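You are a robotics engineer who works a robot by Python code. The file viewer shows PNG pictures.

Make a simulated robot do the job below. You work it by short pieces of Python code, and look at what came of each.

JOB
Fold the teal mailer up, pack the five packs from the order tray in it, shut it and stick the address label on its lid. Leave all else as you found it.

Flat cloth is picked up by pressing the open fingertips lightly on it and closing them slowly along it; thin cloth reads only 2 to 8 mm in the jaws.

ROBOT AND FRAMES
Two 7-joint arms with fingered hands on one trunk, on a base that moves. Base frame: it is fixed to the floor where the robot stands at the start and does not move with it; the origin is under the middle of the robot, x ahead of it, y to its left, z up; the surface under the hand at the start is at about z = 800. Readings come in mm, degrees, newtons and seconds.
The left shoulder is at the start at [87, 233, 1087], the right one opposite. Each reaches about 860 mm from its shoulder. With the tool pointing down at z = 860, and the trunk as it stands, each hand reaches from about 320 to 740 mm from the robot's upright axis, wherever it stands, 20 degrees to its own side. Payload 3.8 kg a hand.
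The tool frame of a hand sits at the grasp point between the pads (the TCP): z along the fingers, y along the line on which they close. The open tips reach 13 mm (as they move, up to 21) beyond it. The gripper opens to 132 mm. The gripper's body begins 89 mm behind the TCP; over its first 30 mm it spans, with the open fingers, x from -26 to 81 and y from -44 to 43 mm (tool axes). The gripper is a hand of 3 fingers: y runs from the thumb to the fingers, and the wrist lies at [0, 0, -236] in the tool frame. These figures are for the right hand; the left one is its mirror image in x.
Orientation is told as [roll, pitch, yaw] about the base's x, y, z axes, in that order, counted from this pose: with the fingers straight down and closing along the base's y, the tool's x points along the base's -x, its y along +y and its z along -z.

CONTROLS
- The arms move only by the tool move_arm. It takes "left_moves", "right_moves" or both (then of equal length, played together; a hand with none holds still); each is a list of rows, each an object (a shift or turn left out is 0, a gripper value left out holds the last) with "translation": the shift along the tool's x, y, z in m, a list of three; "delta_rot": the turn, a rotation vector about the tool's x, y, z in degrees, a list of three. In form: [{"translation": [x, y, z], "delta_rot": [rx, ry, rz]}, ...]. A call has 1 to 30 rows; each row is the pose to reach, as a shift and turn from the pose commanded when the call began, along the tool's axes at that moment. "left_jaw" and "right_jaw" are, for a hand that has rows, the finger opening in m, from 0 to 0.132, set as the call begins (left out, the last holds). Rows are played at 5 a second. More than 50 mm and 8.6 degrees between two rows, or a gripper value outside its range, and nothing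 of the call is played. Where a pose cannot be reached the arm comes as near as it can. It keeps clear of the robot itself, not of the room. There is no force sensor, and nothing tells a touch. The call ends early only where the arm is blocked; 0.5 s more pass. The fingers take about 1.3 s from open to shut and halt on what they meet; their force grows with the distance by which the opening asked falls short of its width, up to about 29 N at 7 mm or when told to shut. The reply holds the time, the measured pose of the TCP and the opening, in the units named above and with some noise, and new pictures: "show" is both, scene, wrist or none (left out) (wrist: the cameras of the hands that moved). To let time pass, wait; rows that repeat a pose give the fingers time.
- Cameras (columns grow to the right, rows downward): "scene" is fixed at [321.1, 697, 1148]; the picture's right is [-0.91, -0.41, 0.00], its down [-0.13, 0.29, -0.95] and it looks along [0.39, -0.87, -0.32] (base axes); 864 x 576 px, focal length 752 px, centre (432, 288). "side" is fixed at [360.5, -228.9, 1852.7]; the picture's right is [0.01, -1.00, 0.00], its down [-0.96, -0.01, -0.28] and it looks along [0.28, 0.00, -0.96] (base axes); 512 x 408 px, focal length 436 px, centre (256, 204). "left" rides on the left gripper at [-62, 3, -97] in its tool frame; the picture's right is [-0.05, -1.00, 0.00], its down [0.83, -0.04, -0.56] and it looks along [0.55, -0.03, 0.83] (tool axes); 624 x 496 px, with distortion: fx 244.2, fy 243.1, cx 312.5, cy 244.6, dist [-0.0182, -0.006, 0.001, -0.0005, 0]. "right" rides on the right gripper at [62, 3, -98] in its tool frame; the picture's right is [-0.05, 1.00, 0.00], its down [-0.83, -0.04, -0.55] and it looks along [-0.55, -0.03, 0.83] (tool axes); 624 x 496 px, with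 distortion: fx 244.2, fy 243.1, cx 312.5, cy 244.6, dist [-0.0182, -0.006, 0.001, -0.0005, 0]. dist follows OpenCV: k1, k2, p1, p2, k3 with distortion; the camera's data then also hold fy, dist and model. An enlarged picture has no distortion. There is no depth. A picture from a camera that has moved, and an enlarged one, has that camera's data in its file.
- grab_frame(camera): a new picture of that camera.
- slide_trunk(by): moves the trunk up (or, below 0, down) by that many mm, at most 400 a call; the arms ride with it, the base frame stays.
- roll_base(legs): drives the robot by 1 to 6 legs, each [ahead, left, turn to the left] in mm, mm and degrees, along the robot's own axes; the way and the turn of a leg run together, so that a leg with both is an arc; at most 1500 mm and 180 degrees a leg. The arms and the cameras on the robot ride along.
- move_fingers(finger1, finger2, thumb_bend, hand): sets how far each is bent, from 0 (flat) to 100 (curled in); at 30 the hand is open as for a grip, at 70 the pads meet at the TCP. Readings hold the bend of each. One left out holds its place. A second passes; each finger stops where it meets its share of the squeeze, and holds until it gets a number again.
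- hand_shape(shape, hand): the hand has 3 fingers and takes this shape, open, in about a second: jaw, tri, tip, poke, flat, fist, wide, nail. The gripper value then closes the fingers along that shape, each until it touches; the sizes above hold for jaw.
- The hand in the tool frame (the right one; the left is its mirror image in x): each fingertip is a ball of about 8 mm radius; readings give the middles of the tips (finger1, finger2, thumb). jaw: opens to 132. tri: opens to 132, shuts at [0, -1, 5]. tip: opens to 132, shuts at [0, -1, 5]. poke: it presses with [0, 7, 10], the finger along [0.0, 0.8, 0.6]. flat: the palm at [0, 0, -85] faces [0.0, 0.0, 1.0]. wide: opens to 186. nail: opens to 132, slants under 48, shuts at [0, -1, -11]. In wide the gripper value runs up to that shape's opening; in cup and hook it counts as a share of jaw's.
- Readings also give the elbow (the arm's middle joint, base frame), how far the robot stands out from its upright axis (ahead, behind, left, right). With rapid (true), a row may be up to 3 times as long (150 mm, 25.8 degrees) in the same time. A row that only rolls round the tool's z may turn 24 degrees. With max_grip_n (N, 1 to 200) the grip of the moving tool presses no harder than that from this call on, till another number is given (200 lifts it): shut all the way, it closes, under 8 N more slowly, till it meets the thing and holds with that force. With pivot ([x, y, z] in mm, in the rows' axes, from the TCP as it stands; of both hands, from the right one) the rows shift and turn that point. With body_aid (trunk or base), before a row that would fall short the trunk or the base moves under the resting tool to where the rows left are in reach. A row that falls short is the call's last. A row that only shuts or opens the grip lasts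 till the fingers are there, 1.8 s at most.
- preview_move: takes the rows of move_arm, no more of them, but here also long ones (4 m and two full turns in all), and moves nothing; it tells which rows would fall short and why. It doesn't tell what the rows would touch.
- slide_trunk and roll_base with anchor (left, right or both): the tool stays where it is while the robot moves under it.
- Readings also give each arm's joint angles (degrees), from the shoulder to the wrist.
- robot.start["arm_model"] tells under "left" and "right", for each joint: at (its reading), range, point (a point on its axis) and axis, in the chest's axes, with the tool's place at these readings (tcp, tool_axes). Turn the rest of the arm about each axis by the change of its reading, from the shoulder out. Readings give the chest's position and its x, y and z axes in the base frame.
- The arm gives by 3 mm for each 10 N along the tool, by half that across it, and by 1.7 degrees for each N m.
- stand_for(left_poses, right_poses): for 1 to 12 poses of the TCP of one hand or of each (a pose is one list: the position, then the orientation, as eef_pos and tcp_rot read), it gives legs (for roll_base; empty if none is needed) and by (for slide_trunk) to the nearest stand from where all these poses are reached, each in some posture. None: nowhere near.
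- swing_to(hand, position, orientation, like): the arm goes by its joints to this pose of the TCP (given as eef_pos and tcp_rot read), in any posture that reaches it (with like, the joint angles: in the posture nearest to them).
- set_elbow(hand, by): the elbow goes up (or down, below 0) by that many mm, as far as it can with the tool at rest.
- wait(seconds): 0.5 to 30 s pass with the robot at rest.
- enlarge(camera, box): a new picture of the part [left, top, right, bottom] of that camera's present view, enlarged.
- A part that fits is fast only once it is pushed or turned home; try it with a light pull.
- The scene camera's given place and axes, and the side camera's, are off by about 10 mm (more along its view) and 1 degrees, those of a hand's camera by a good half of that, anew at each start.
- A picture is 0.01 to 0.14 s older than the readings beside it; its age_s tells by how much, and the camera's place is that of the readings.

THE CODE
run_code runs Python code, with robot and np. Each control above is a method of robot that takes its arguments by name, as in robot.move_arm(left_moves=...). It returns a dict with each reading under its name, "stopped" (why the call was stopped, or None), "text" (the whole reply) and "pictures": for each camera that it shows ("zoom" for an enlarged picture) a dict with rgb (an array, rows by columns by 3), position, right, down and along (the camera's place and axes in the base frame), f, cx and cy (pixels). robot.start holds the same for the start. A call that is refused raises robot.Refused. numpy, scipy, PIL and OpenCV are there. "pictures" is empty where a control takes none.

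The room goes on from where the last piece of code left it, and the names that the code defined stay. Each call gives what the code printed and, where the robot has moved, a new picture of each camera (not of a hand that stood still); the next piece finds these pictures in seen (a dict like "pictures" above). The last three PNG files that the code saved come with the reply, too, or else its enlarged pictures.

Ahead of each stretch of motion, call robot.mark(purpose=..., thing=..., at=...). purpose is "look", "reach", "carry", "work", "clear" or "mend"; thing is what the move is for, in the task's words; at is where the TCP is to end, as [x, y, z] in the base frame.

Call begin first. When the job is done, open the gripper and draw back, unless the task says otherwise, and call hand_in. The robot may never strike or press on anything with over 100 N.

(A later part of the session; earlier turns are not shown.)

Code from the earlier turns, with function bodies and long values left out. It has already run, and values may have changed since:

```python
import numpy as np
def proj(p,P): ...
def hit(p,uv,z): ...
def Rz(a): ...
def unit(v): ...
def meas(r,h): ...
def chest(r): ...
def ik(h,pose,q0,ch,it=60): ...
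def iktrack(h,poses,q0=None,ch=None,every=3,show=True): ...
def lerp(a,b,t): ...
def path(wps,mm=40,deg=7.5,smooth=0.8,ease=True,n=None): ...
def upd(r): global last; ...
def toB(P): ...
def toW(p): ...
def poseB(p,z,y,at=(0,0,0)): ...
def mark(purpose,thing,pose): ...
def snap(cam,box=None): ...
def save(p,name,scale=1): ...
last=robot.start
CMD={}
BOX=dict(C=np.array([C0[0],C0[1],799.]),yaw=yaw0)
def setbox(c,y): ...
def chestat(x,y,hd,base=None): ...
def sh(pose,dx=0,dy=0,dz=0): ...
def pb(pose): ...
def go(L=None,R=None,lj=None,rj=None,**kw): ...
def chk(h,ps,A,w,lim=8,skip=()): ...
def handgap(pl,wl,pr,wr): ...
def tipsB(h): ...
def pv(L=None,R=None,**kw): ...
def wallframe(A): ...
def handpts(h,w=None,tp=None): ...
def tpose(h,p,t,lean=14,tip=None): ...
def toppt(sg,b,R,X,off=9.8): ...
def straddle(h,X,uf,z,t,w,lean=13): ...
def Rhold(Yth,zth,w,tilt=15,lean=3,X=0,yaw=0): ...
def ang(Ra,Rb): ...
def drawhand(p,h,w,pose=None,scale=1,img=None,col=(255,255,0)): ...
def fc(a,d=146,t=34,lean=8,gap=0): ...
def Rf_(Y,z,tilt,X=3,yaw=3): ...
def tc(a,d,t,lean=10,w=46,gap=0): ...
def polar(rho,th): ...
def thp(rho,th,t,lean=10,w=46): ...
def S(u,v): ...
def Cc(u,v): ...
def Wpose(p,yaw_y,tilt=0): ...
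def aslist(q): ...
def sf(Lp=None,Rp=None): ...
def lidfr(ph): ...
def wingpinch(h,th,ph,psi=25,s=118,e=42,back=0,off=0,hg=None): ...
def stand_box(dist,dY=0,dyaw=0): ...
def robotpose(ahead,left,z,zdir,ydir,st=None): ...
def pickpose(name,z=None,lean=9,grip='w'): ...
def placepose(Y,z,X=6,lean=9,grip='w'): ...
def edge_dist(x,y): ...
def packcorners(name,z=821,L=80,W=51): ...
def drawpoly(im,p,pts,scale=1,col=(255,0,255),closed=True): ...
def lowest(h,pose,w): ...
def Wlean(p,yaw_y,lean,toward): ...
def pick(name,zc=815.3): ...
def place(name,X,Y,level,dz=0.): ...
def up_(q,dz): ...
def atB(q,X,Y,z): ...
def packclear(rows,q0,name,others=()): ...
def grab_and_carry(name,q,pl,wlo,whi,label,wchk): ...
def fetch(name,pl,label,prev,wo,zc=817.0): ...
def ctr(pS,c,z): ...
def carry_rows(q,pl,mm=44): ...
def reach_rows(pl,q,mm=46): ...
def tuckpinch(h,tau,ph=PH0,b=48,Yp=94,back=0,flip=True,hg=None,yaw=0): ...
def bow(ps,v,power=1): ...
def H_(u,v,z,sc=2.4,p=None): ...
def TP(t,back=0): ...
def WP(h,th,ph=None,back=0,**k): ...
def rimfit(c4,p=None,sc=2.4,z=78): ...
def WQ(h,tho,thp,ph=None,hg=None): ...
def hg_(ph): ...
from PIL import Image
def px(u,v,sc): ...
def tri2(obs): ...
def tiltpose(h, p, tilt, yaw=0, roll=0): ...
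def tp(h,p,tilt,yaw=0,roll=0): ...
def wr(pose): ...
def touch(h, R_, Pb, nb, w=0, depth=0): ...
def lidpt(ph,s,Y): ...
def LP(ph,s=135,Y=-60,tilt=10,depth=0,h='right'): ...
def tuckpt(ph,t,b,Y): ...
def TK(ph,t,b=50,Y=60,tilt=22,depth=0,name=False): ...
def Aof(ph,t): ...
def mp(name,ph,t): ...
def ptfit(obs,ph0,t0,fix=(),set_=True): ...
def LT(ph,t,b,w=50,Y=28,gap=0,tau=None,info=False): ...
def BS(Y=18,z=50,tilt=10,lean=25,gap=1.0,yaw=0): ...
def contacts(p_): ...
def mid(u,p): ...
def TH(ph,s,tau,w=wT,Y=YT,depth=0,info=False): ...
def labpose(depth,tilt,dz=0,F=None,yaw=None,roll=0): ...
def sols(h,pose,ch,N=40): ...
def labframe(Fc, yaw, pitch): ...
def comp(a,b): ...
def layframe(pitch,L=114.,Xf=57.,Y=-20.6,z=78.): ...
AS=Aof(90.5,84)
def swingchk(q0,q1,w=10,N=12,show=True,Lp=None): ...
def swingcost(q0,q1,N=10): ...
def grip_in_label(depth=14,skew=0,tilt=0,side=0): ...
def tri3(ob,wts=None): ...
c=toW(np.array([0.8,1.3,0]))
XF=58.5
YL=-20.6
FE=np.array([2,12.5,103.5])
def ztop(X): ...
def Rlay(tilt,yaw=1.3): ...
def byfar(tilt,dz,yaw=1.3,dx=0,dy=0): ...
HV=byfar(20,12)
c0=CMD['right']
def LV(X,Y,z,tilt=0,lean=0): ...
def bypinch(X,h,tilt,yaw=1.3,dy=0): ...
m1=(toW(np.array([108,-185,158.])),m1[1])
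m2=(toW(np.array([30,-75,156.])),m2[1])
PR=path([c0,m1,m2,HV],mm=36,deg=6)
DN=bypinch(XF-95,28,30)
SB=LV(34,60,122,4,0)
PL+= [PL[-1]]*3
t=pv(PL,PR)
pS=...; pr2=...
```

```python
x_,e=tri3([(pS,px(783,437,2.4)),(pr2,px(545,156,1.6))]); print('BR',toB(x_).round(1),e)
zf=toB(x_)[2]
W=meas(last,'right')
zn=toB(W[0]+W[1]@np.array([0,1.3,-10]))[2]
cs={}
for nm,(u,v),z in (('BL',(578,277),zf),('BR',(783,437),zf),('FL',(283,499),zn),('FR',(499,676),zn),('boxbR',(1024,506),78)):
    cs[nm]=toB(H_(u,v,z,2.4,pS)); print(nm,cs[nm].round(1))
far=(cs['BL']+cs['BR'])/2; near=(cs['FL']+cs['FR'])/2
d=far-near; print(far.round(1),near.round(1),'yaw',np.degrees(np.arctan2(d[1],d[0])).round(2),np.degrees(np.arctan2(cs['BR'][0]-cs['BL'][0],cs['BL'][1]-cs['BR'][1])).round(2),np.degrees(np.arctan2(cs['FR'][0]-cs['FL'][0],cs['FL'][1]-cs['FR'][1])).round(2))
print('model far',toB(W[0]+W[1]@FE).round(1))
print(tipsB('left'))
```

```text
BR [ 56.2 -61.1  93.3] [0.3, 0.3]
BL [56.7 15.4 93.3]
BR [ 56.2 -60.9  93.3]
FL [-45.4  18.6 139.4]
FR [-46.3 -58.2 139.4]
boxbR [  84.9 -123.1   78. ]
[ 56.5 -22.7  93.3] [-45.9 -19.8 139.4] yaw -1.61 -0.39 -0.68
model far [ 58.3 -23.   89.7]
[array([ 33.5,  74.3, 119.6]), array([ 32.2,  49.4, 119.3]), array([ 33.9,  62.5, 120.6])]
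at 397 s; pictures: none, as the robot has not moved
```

```python
dx=1.5; yw=1.8
PR=[byfar(21,6,yw,dx),byfar(22,0,yw,dx),byfar(22.5,-3,yw,dx)]+[bypinch(XF+dx-np.sqrt(99.5**2-h**2)+.3,h,t,yw,dy=-0.3) for h,t in ((41,24.5),(35,27),(30.5,29),(28,30))]
def LPR(X,Y,depth,tilt=4,lean=0,w=0):
    return touch('left',LV(0,0,0,tilt,lean)[1],np.array([X,Y,ztop(X)+0.3]),np.array([0,0,1.]),w,depth)
T,nm=LPR(34,YL,0); print(pb(T),nm)
P,n=handpts('left',0); print([(str(k),toB(T[0]+T[1]@p_[:3]).round(1).tolist()) for k,p_ in zip(n,P) if 'nail' in k])
LH=LPR(34,YL,-17)[0]
l0=CMD['left']
PL=[l0,l0]+[lerp(l0,LH,u) for u in (.12,.4,.7,.92,1)]
PL=[sh(p_,0,0,dz) for p_,dz in zip(PL,(0,0,1,3,4,2,0))]
for l,r in zip(PL,PR): print(toB(r[0]).round(1),chk('right',[r],AS,0,lim=15),toB(l[0]).round(0),round(handgap(l,0,r,0)))
t=pv(PL,PR); print(t)
```

```text
P[ 42.8 -20.6  94.3] x[ 0. -1.  0.] y[-1.   -0.   -0.07] z[ 0.07 -0.   -1.  ] f1nail
[('f1nail', [34.0, -8.6, 79.9]), ('f2nail', [34.0, -32.6, 79.9]), ('thnail', [56.5, -20.6, 83.1])]
[-32.2 -21.5 132.8] {} [ 34.  60. 122.] 51
[-31.3 -21.5 128.4] {} [ 34.  60. 122.] 51
[-30.9 -21.5 126.2] {'F': (14.5, 0)} [ 35.  50. 122.] 44
[-34.4 -21.5 119.2] {'F': (10.7, 0), 'lid': (13.2, 0), 'tuck': (13.5, 0)} [ 38.  28. 121.] 30
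[-36.8 -21.5 113.3] {'F': (8.6, 0), 'lid': (8.4, 0), 'tuck': (9.5, 0)} [ 40.   4. 119.] 21
[-38.3 -21.5 109. ] {'F': (5.7, 0), 'lid': (4.8, 0), 'tuck': (6.4, 0)} [ 42. -14. 114.] 22
[-39.1 -21.5 106.5] {'F': (4.0, 0), 'lid': (2.8, 0), 'tuck': (4.7, 0)} [ 43. -21. 111.] 24
every row is in reach
at 397 s; pictures: scene, side
```

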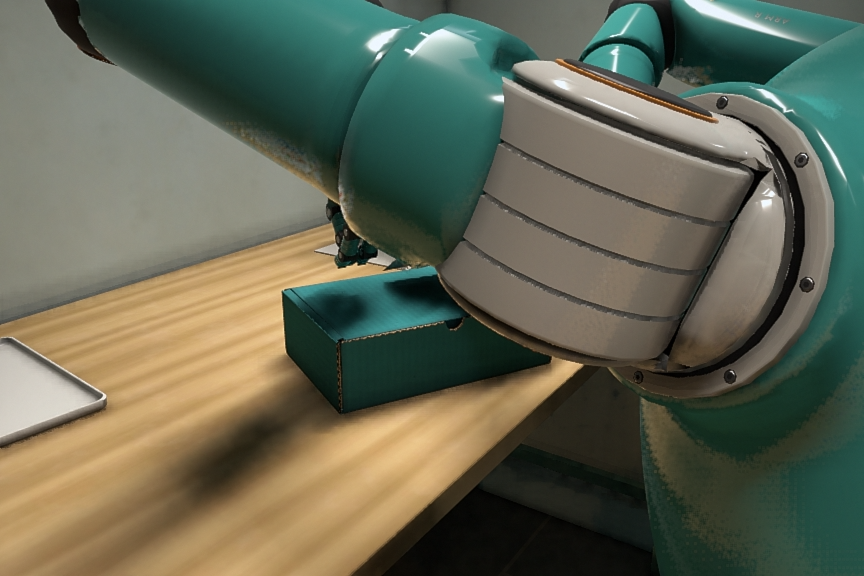

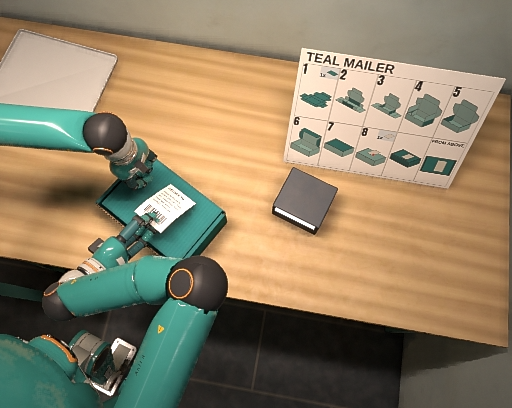

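```python
XP=43
LH=LPR(XP,YL,-15)[0]
PL=[l0,l0]+[lerp(l0,LH,u) for u in (.12,.4,.7,.92,1)]
PL=[sh(p_,0,0,dz) for p_,dz in zip(PL,(0,0,1,3,4,2,0))]
mark('carry','address label',PR[-1])
go(PL,PR)
print(pb(meas(last,'right')),pb(PR[-1]),np.round(last['right_joint angles']),last['right_fingertips'])
print(pb(meas(last,'left')),pb(LH))
pr2=snap('right',[200,60,450,360]); save(pr2,'b.png',1.6)
pS=snap('side',[110,150,240,270]); save(pS,'a.png',2.4)
pll=snap('left')
```

```text
P[-39.8 -22.4 107.4] x[ 0.04 -1.    0.  ] y[-0.5  -0.02 -0.86] z[ 0.86  0.03 -0.5 ] P[-39.1 -21.5 106.5] x[ 0.03 -1.   -0.  ] y[-0.5  -0.02 -0.87] z[ 0.87  0.03 -0.5 ] [ 139.   31. -106.  131.   50. -100.  -39.] [[12.5, 5.0, 4.3], [-11.9, 5.1, 5.5], [0.1, -6.3, 2.6]]
P[ 51.4 -19.9 112.4] x[-0. -1. -0.] y[-1.    0.   -0.07] z[ 0.07 -0.   -1.  ] P[ 51.8 -20.6 109.5] x[ 0. -1.  0.] y[-1.   -0.   -0.07] z[ 0.07 -0.   -1.  ]
at 399 s; pictures: scene, right, left, side, b.png, a.png
```

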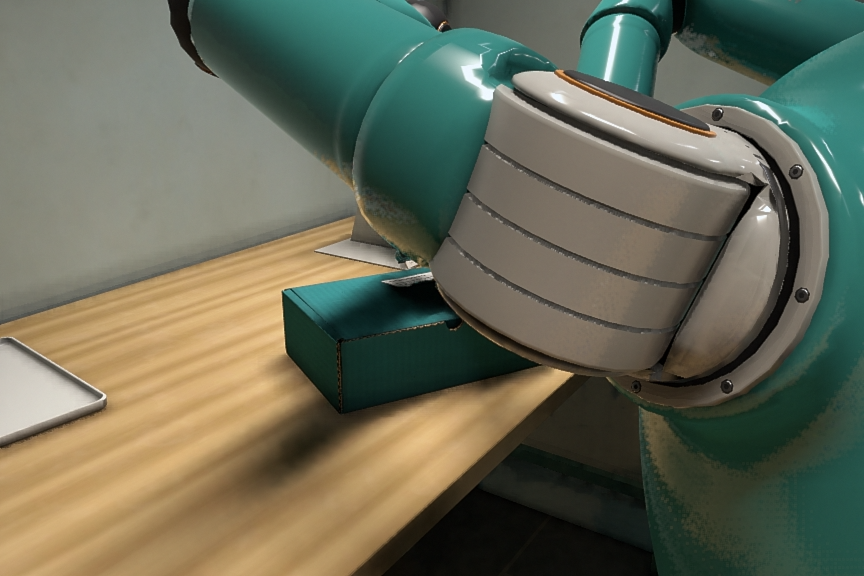

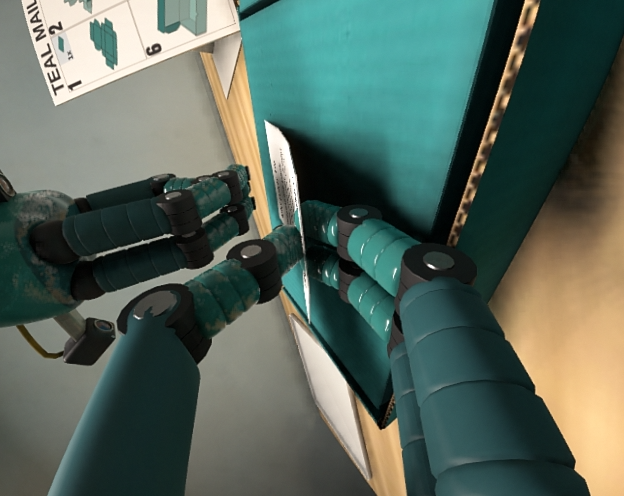

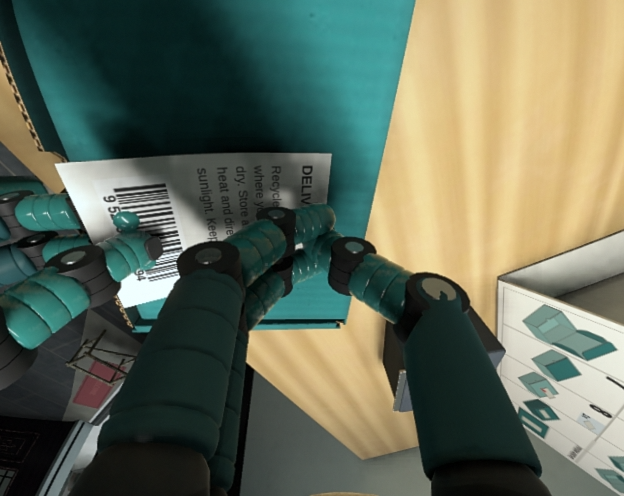

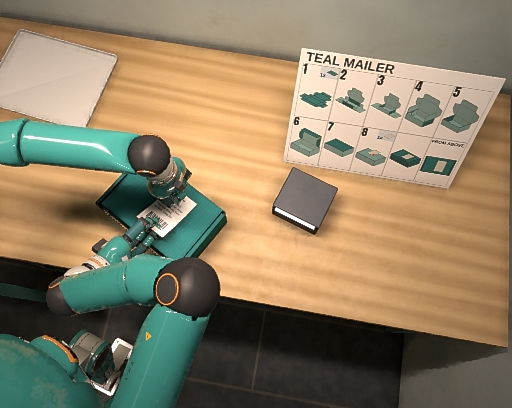

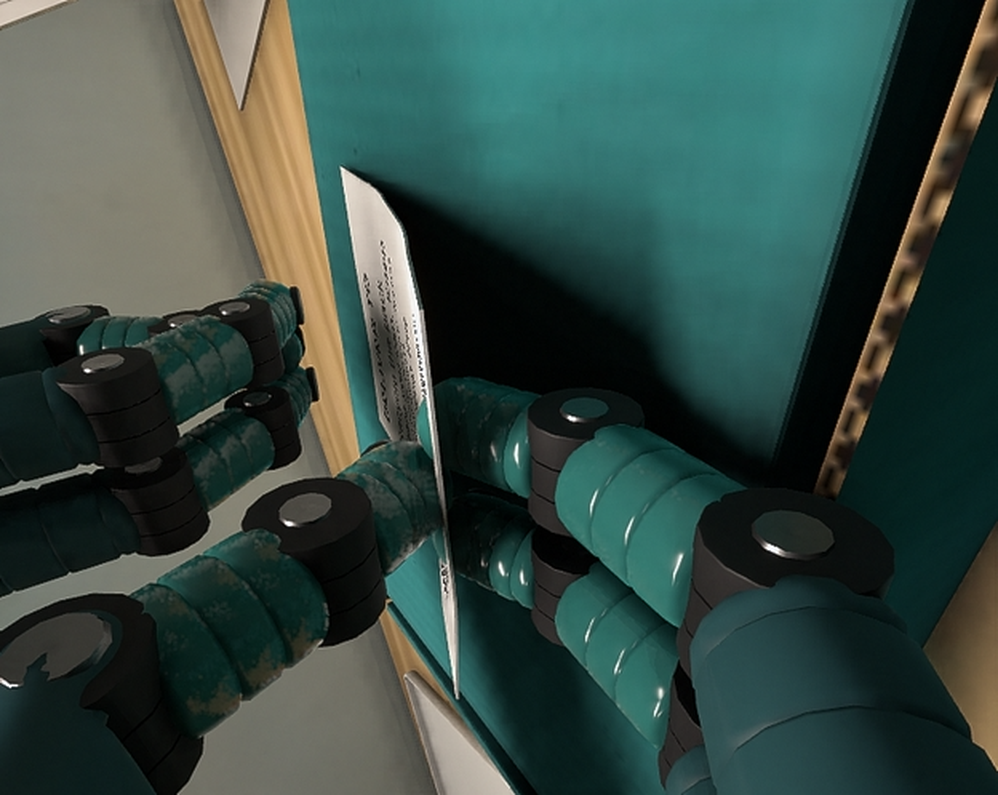

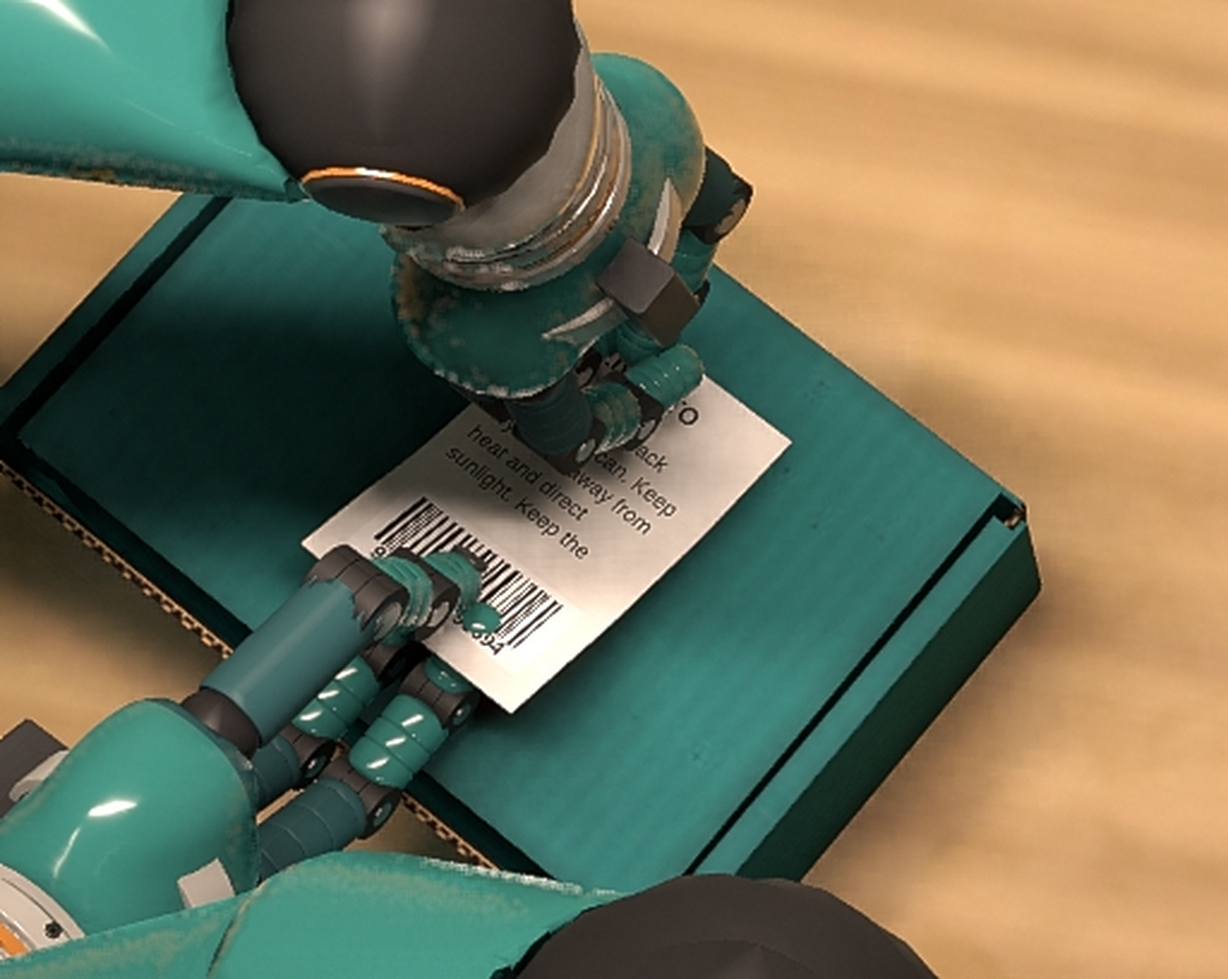

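```python
print('BR',toB(H_(792,442,78,2.4,pS)).round(1),'edge',toB(H_(705,376,78,2.4,pS)).round(1))
W=meas(last,'right'); zn=toB(W[0]+W[1]@np.array([0,1.3,-10]))[2]
print('FL',toB(H_(301,544,zn,2.4,pS)).round(1),'FR',toB(H_(511,714,zn,2.4,pS)).round(1))
print('BL by left cam',toB(hit(pll,(331,154),799+78)).round(1),'back edge',toB(hit(pll,(405,60),799+78)).round(1),toB(hit(pll,(372,220),799+78)).round(1))
print('BR by right cam',toB(hit(pr2,px(341,167,1.6),799+78)).round(1))
```

```text
BR [ 59.  -59.3  78. ] edge [ 58.8 -27.1  78. ]
FL [-50.3  17.3 111.3] FR [-50.7 -58.9 111.3]
BL by left cam [57.2 12.5 78. ] back edge [85.6 53.4 78. ] [ 86.8 -25.3  78. ]
BR by right cam [ 60.7 -61.4  78. ]
at 399 s; pictures: none, as the robot has not moved
```

```python
PL=[LPR(XP,YL-0.5,d)[0] for d in (-7,-1,2.5,4)]
mark('work','address label',PL[-1])
go(PL,None)
print(pb(meas(last,'left')),pb(PL[-1]),tipsB('left'),last['left_fingertips'])
pr2=snap('right',[200,60,450,360]); save(pr2,'b.png',1.6)
pS=snap('side',[110,150,240,270]); save(pS,'a.png',2.4)
```

```text
P[ 52.8 -20.3  91.8] x[ 0. -1. -0.] y[-1.   -0.   -0.07] z[ 0.07  0.   -1.  ] P[ 51.8 -21.1  90.5] x[ 0. -1.  0.] y[-1.   -0.   -0.07] z[ 0.07 -0.   -1.  ] [array([52.7, -8. , 88.6]), array([ 51.6, -32.9,  88.3]), array([ 53.2, -19.8,  89.6])] [[-12.3, 0.3, 3.2], [12.6, 1.5, 3.4], [-0.5, -0.2, 2.2]]
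at 400 s; pictures: scene, left, side, b.png, a.png
```

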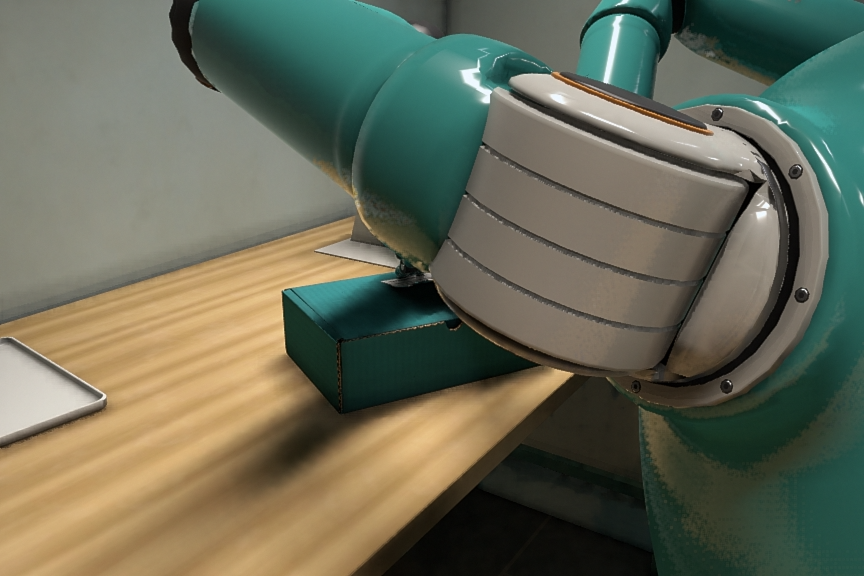

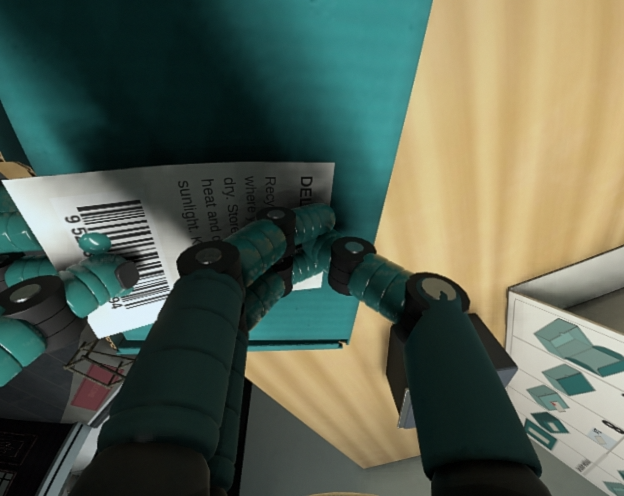

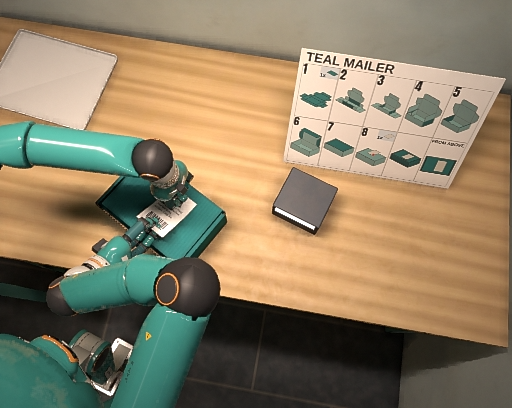

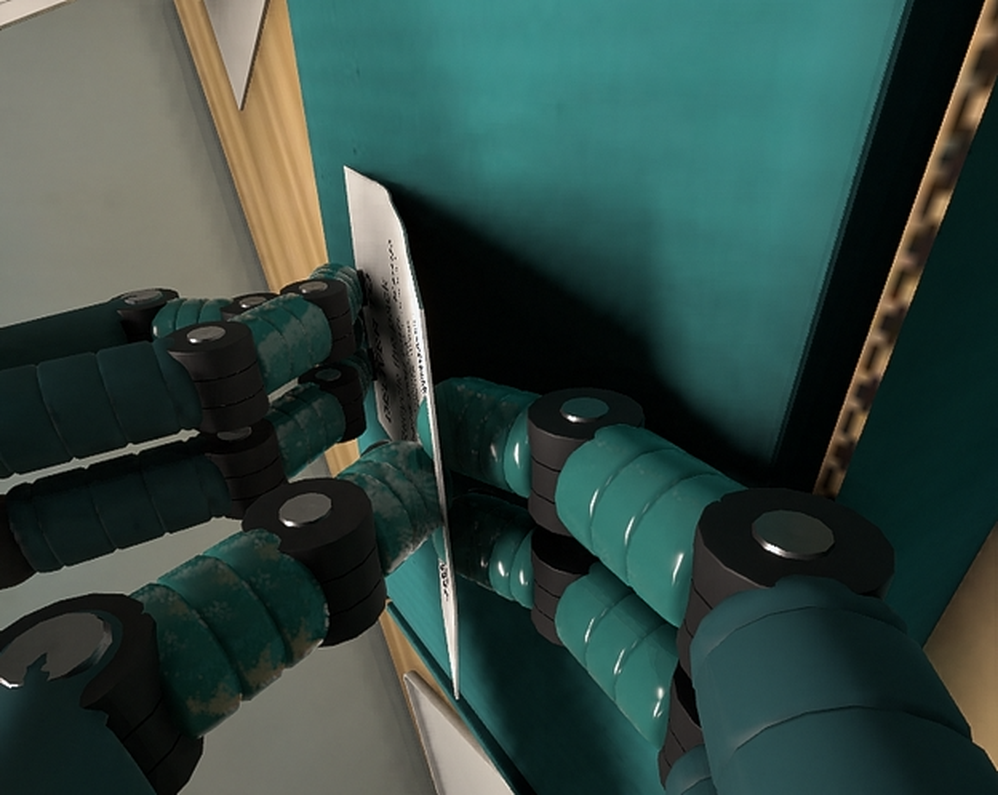

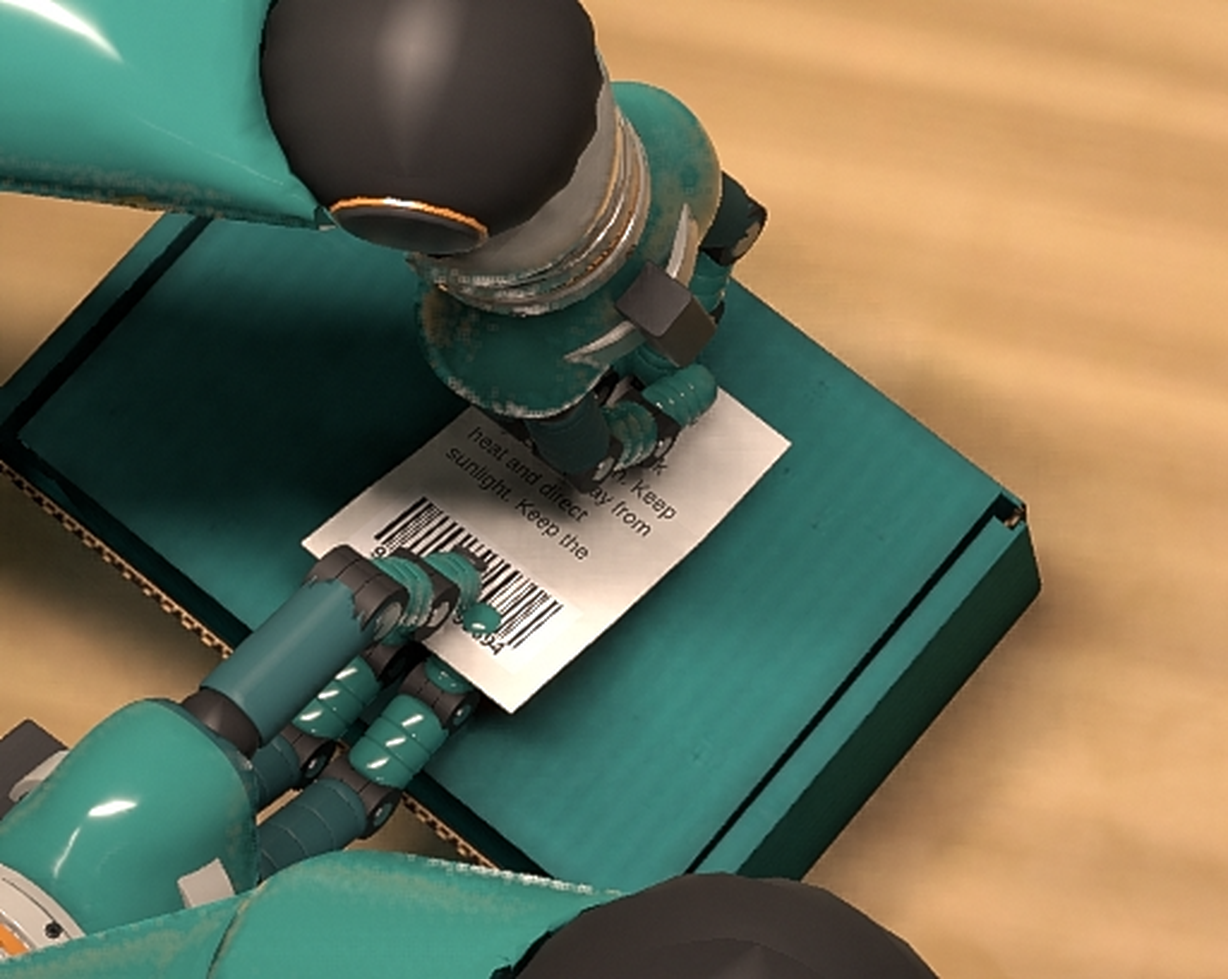

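```python
print(round(handgap(CMD['left'],0,CMD['right'],28)))
PIN=LPR(XP,YL-0.5,6)[0]
go([PIN],None)
print(pb(meas(last,'left')),pb(PIN),tipsB('left'))
mark('clear','address label',sh(CMD['right'],-45,0,10))
r=robot.move_fingers(thumb_bend=62,hand='right'); upd(r)
print(last['right_bend'],last['right_fingertips'],pb(meas(last,'right')))
pr2=snap('right',[200,60,450,360]); save(pr2,'b.png',1.6)
pS=snap('side',[110,150,240,270]); save(pS,'a.png',2.4)
```

```text
12
P[ 52.  -19.8  91.5] x[-0. -1.  0.] y[-1.    0.   -0.07] z[ 0.07 -0.   -1.  ] P[ 51.8 -21.1  88.5] x[ 0. -1.  0.] y[-1.   -0.   -0.07] z[ 0.07 -0.   -1.  ] [array([52. , -7.5, 88.3]), array([ 50.8, -32.4,  88. ]), array([ 52.4, -19.3,  89.3])]
[71.0, 71.0, 61.0] [[12.5, 5.0, 4.3], [-12.4, 5.9, 4.6], [-0.3, -21.9, 2.9]] P[-39.7 -22.7 107.2] x[ 0.04 -1.    0.  ] y[-0.5  -0.02 -0.86] z[ 0.86  0.03 -0.5 ]
at 401 s; pictures: scene, right, side, b.png, a.png
```

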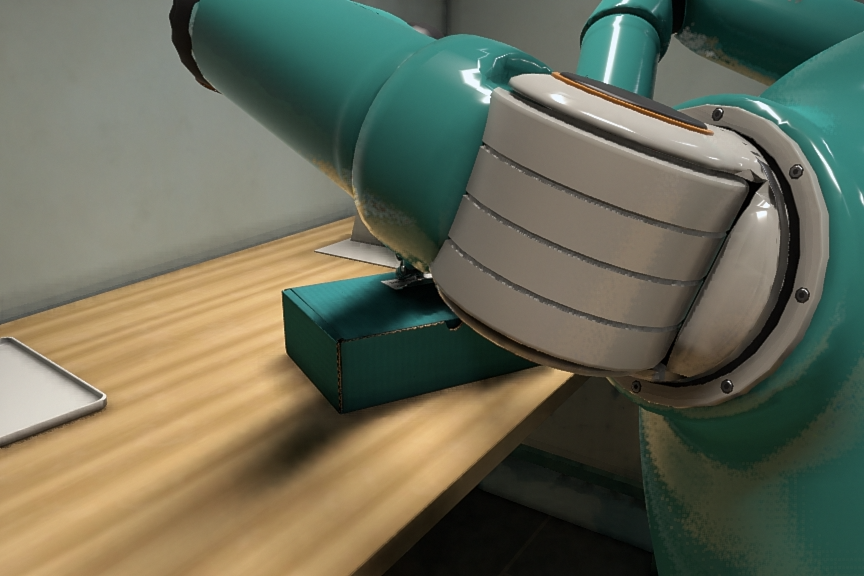

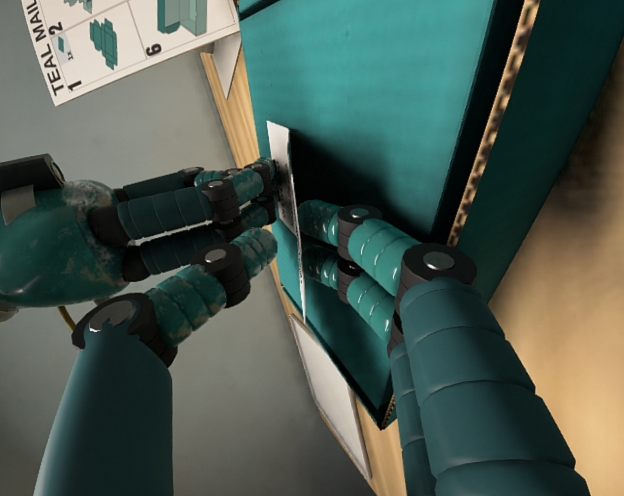

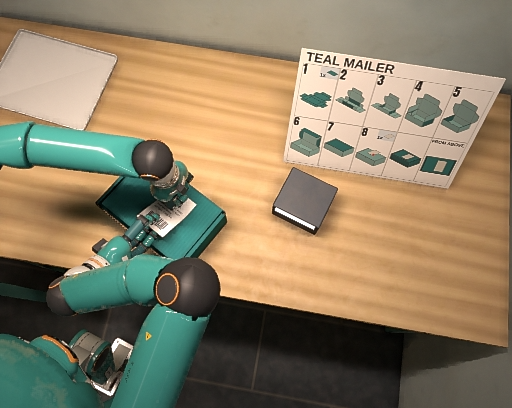

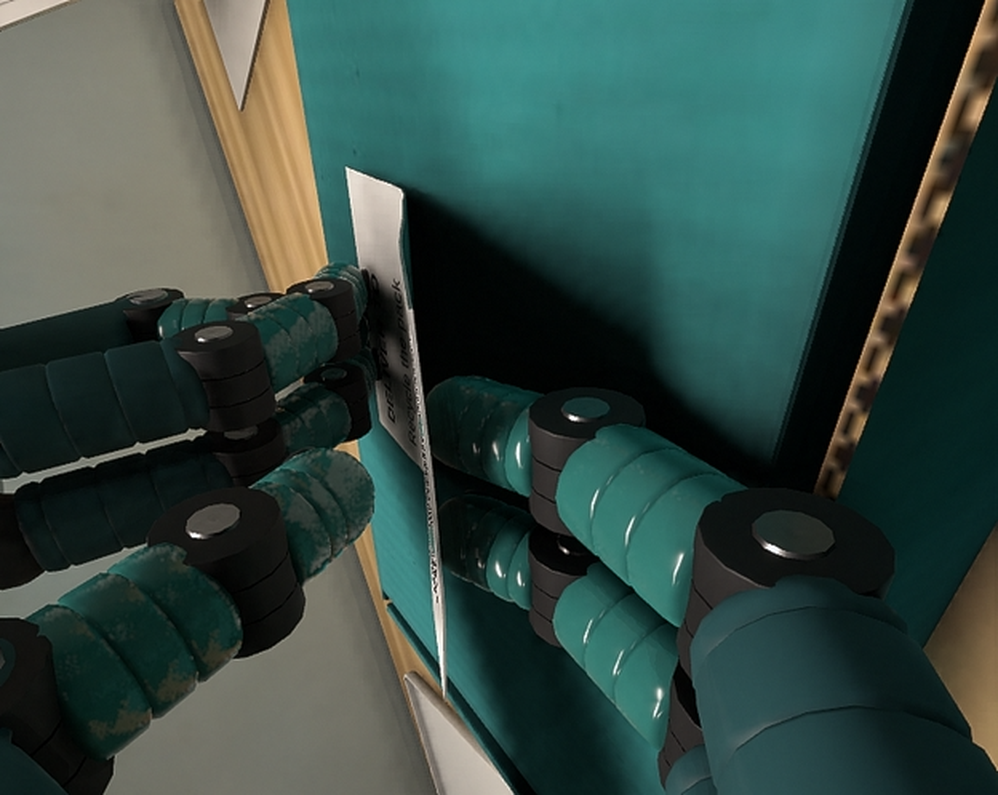

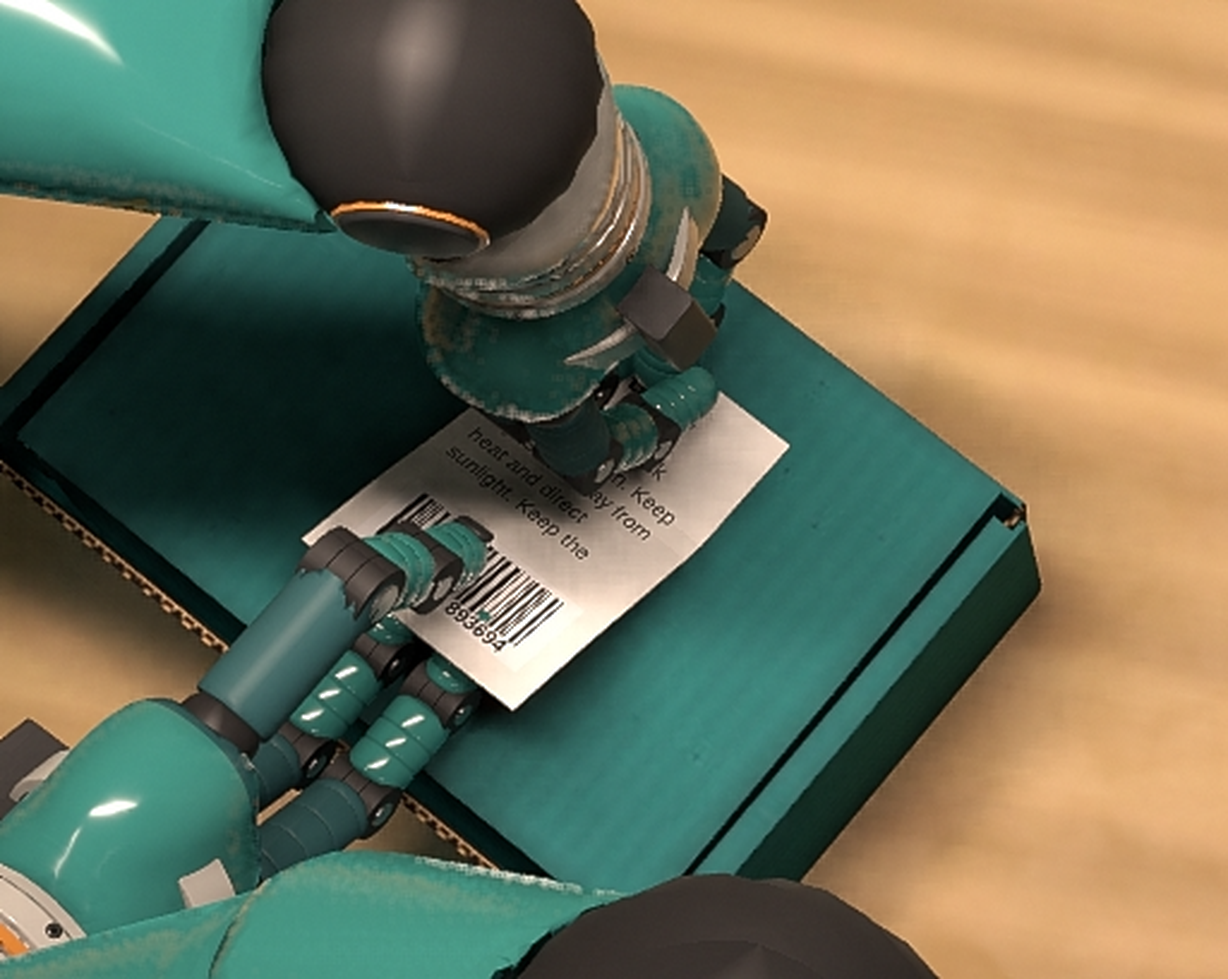

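```python
r0=CMD['right']
q,e,pts=ik('right',r0,np.array(last['right_joint angles']),chest(last)); SHR=toB(pts[1]); print(SHR)
def RP(X,Y,z,tilt,yaw):
    return (toW(np.array([X,Y,z],float)),Rlay(tilt,yaw))
W1=[sh(r0,-5,0,0.5),sh(r0,-15,0,1),sh(r0,-28,0,1.5),sh(r0,-40,0,5)]
for end in ([RP(-86,-40,128,40,0),RP(-80,-100,150,52,0),RP(-50,-190,170,58,0)],[RP(-86,-45,128,38,-6),RP(-80,-110,150,46,-14),RP(-55,-200,170,52,-20)],[RP(-86,-40,128,42,3),RP(-76,-100,150,58,6),RP(-45,-190,170,66,8)]):
    PR=W1+path([W1[-1]]+end,mm=34,deg=6.5)
    print(len(PR),chk('right',PR,AS,0,lim=15),[round(np.linalg.norm(wr(p_)-SHR)) for p_ in PR])
    print(pv(None,PR).split('\n')[0])
    iktrack('right',PR,np.array(last['right_joint angles']),chest(last),4)
    print([round(handgap(LPR(X,Y,0)[0],0,PR[-1],40)) for X,Y in ((-58,-20),(-58,-45))])
```

```text
[-395.15 -294.71  285.75]
12 {'F': (3.7, 1), 'lid': (3.4, 0), 'tuck': (4.1, 1)} [310, 306, 300, 295, 290, 282, 272, 263, 257, 255, 256, 258]
every row is in reach
r 0 [ 141.   29. -108.  131.   51.  -99.  -36.] err 0.1 elbow [ 429. -121. 1205.] wrist [ 430.  118. 1024.]
r 4 [ 148.   27. -107.  135.   60.  -97.  -30.] err 0.1 elbow [ 423.  -93. 1238.] wrist [ 403.  133. 1044.]
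r 8 [140.  60. -91. 141.  76. -89. -59.] err 8.2 elbow [ 312. -246. 1228.] wrist [ 407.   24. 1143.]
r 9 [137.  68. -87. 141.  78. -89. -67.] err 11.9 elbow [ 276. -273. 1216.] wrist [ 405.  -10. 1157.]
r 10 [134.  76. -83. 141.  80. -88. -75.] err 10.3 elbow [ 239. -293. 1203.] wrist [ 399.  -43. 1167.]
r 11 [131.  79. -80. 141.  81. -88. -79.] err 7.2 elbow [ 221. -301. 1195.] wrist [ 394.  -58. 1172.]
[84, 63]
12 {'F': (3.7, 1), 'lid': (3.4, 0), 'tuck': (4.1, 1)} [310, 306, 300, 295, 294, 293, 287, 278, 270, 263, 259, 259]
every row is in reach
r 0 [ 141.   29. -108.  131.   51.  -99.  -36.] err 0.1 elbow [ 429. -121. 1205.] wrist [ 430.  118. 1024.]
r 4 [ 148.   25. -108.  135.   61.  -97.  -28.] err 0.1 elbow [ 425.  -86. 1238.] wrist [ 405.  138. 1041.]
r 8 [ 148.   50. -100.  140.   79.  -94.  -39.] err 0.3 elbow [ 346. -196. 1260.] wrist [ 410.   63. 1124.]
r 10 [146.  66. -97. 141.  81. -94. -49.] err 5.1 elbow [ 281. -254. 1246.] wrist [ 407.    1. 1151.]
r 11 [145.  69. -97. 141.  81. -94. -52.] err 5.3 elbow [ 264. -265. 1241.] wrist [ 405.  -15. 1157.]
[72, 50]
13 {'F': (3.7, 1), 'lid': (3.4, 0), 'tuck': (4.1, 1)} [310, 306, 300, 295, 289, 281, 274, 270, 270, 272, 276, 283, 289]
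every row is in reach
r 0 [ 141.   29. -108.  131.   51.  -99.  -36.] err 0.1 elbow [ 429. -121. 1205.] wrist [ 430.  118. 1024.]
r 4 [ 147.   27. -107.  136.   59.  -97.  -31.] err 0.1 elbow [ 423.  -95. 1237.] wrist [ 403.  132. 1043.]
r 8 [142.  58. -93. 140.  76. -83. -64.] err 0.3 elbow [ 320. -237. 1234.] wrist [ 413.   31. 1141.]
r 12 [137.  83. -87. 136.  90. -80. -96.] err 0.1 elbow [ 201. -300. 1208.] wrist [ 410.  -87. 1185.]
[84, 61]
at 401 s; pictures: scene, side
```

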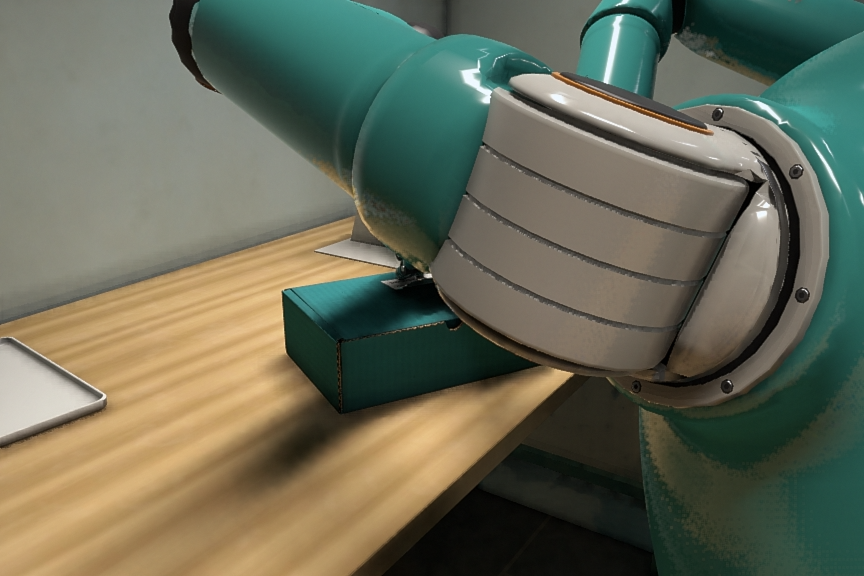

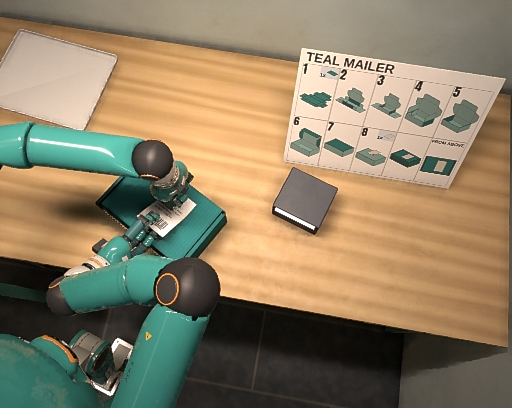

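```python
go(None,W1)
print(pb(meas(last,'right')),pb(meas(last,'left')))
pr2=snap('right',[200,60,450,360]); save(pr2,'b.png',1.6)
pS=snap('side',[110,150,240,270]); save(pS,'a.png',2.4)
```

```text
P[-82.1 -23.7 111.2] x[ 0.04 -1.    0.  ] y[-0.5  -0.02 -0.86] z[ 0.86  0.03 -0.5 ] P[ 52.  -19.7  89.5] x[ 0. -1. -0.] y[-1.   -0.   -0.07] z[ 0.07  0.   -1.  ]
at 404 s; pictures: scene, right, side, b.png, a.png
```

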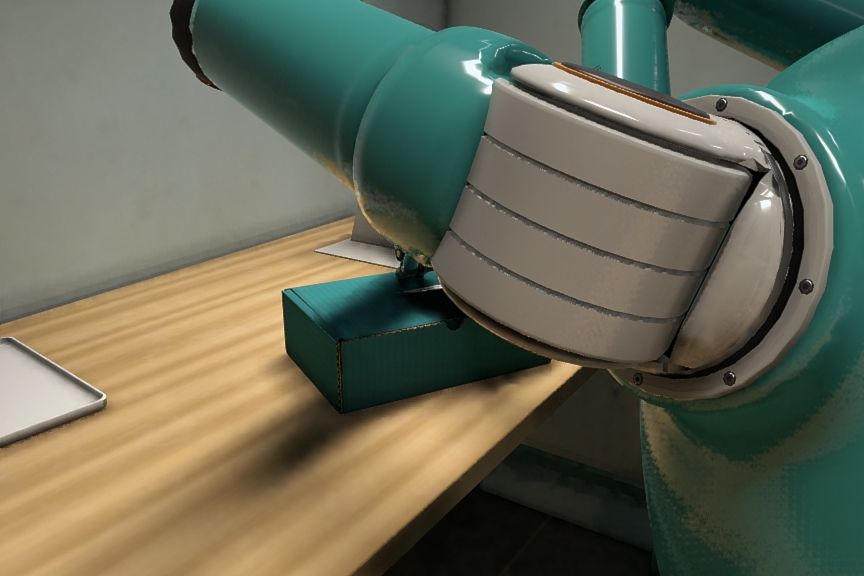

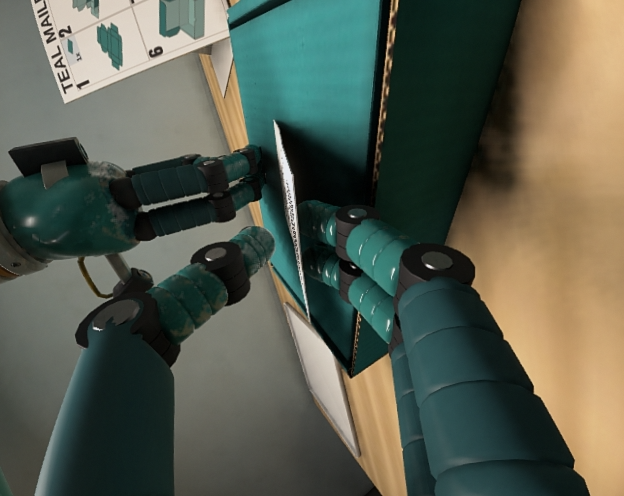

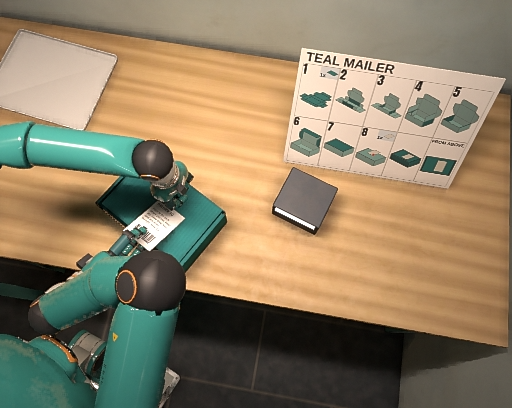

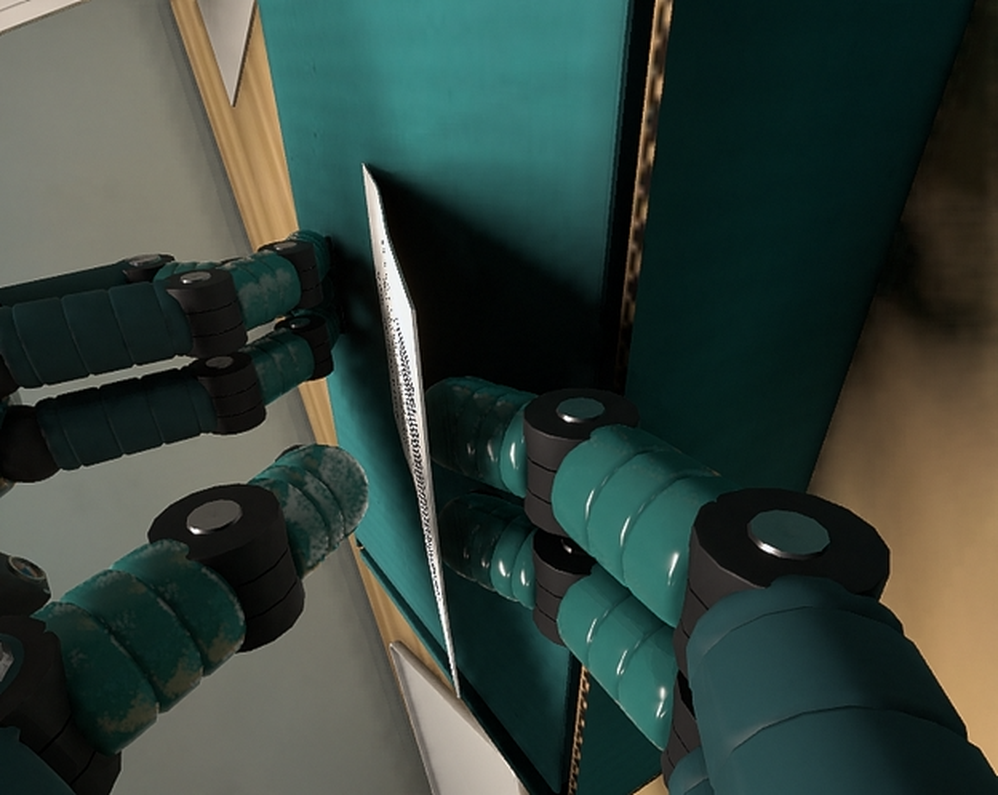

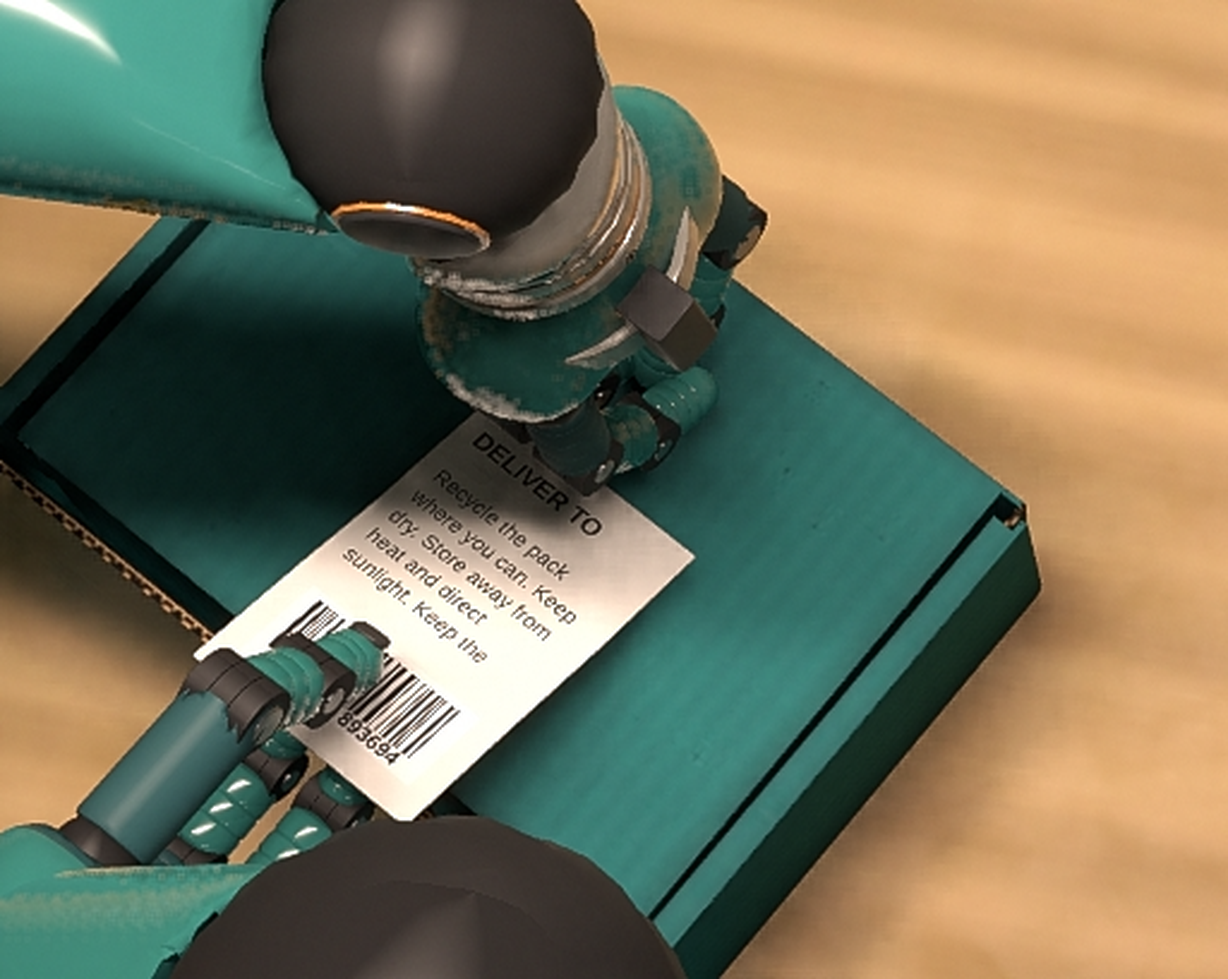

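```python
pz=snap('right',[225,125,305,215]); im=np.clip(pz['rgb'].astype(float)*2.2,0,255).astype(np.uint8); Image.fromarray(im).resize((1248,994),Image.LANCZOS).save('a.png')
pz2=snap('scene',[370,245,450,305]); im=np.clip(pz2['rgb'].astype(float)*2.0,0,255).astype(np.uint8); Image.fromarray(im).save('b.png')
print(tipsB('left'),last['left_fingertips'],last['left_bend'],last['right_fingertips'],last['right_bend'])
for t in tipsB('left'):
    for dz in (0,-8,-10,-12): print(dz,((np.array(proj(pz,toW(t+np.array([0,0,dz])))).ravel()[:2]+.5)*2-.5).round(0),end=' ')
    print()
print(toB(H_(695,556,77.5,2.4,pS)).round(1),toB(hit(pr2,px(363,163,1.6),799+77.5)).round(1),tri3([(pS,px(695,556,2.4)),(pr2,px(363,163,1.6))]))
```

```text
[array([51.9, -7.4, 86.3]), array([ 50.8, -32.3,  86. ]), array([ 53.3, -20.1,  88.6])] [[-12.3, 0.3, 3.2], [12.6, 1.5, 3.4], [0.4, -1.2, 1.0]] [73.0, 73.0, 71.0] [[12.1, 4.5, 4.5], [-11.7, 5.6, 5.3], [-0.4, -22.0, 3.7]] [71.0, 71.0, 62.0]
0 [530. 609.] -8 [620. 588.] -10 [642. 583.] -12 [664. 578.] 
0 [484. 303.] -8 [581. 285.] -10 [604. 281.] -12 [628. 277.] 
0 [470. 458.] -8 [564. 439.] -10 [587. 434.] -12 [610. 430.] 
[ 16.7 -59.3  77.5] [ 15.1 -60.6  77.5] (array([621.39, -68.62, 875.99]), [0.6, 0.6])
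at 407 s; pictures: a.png, b.png
```

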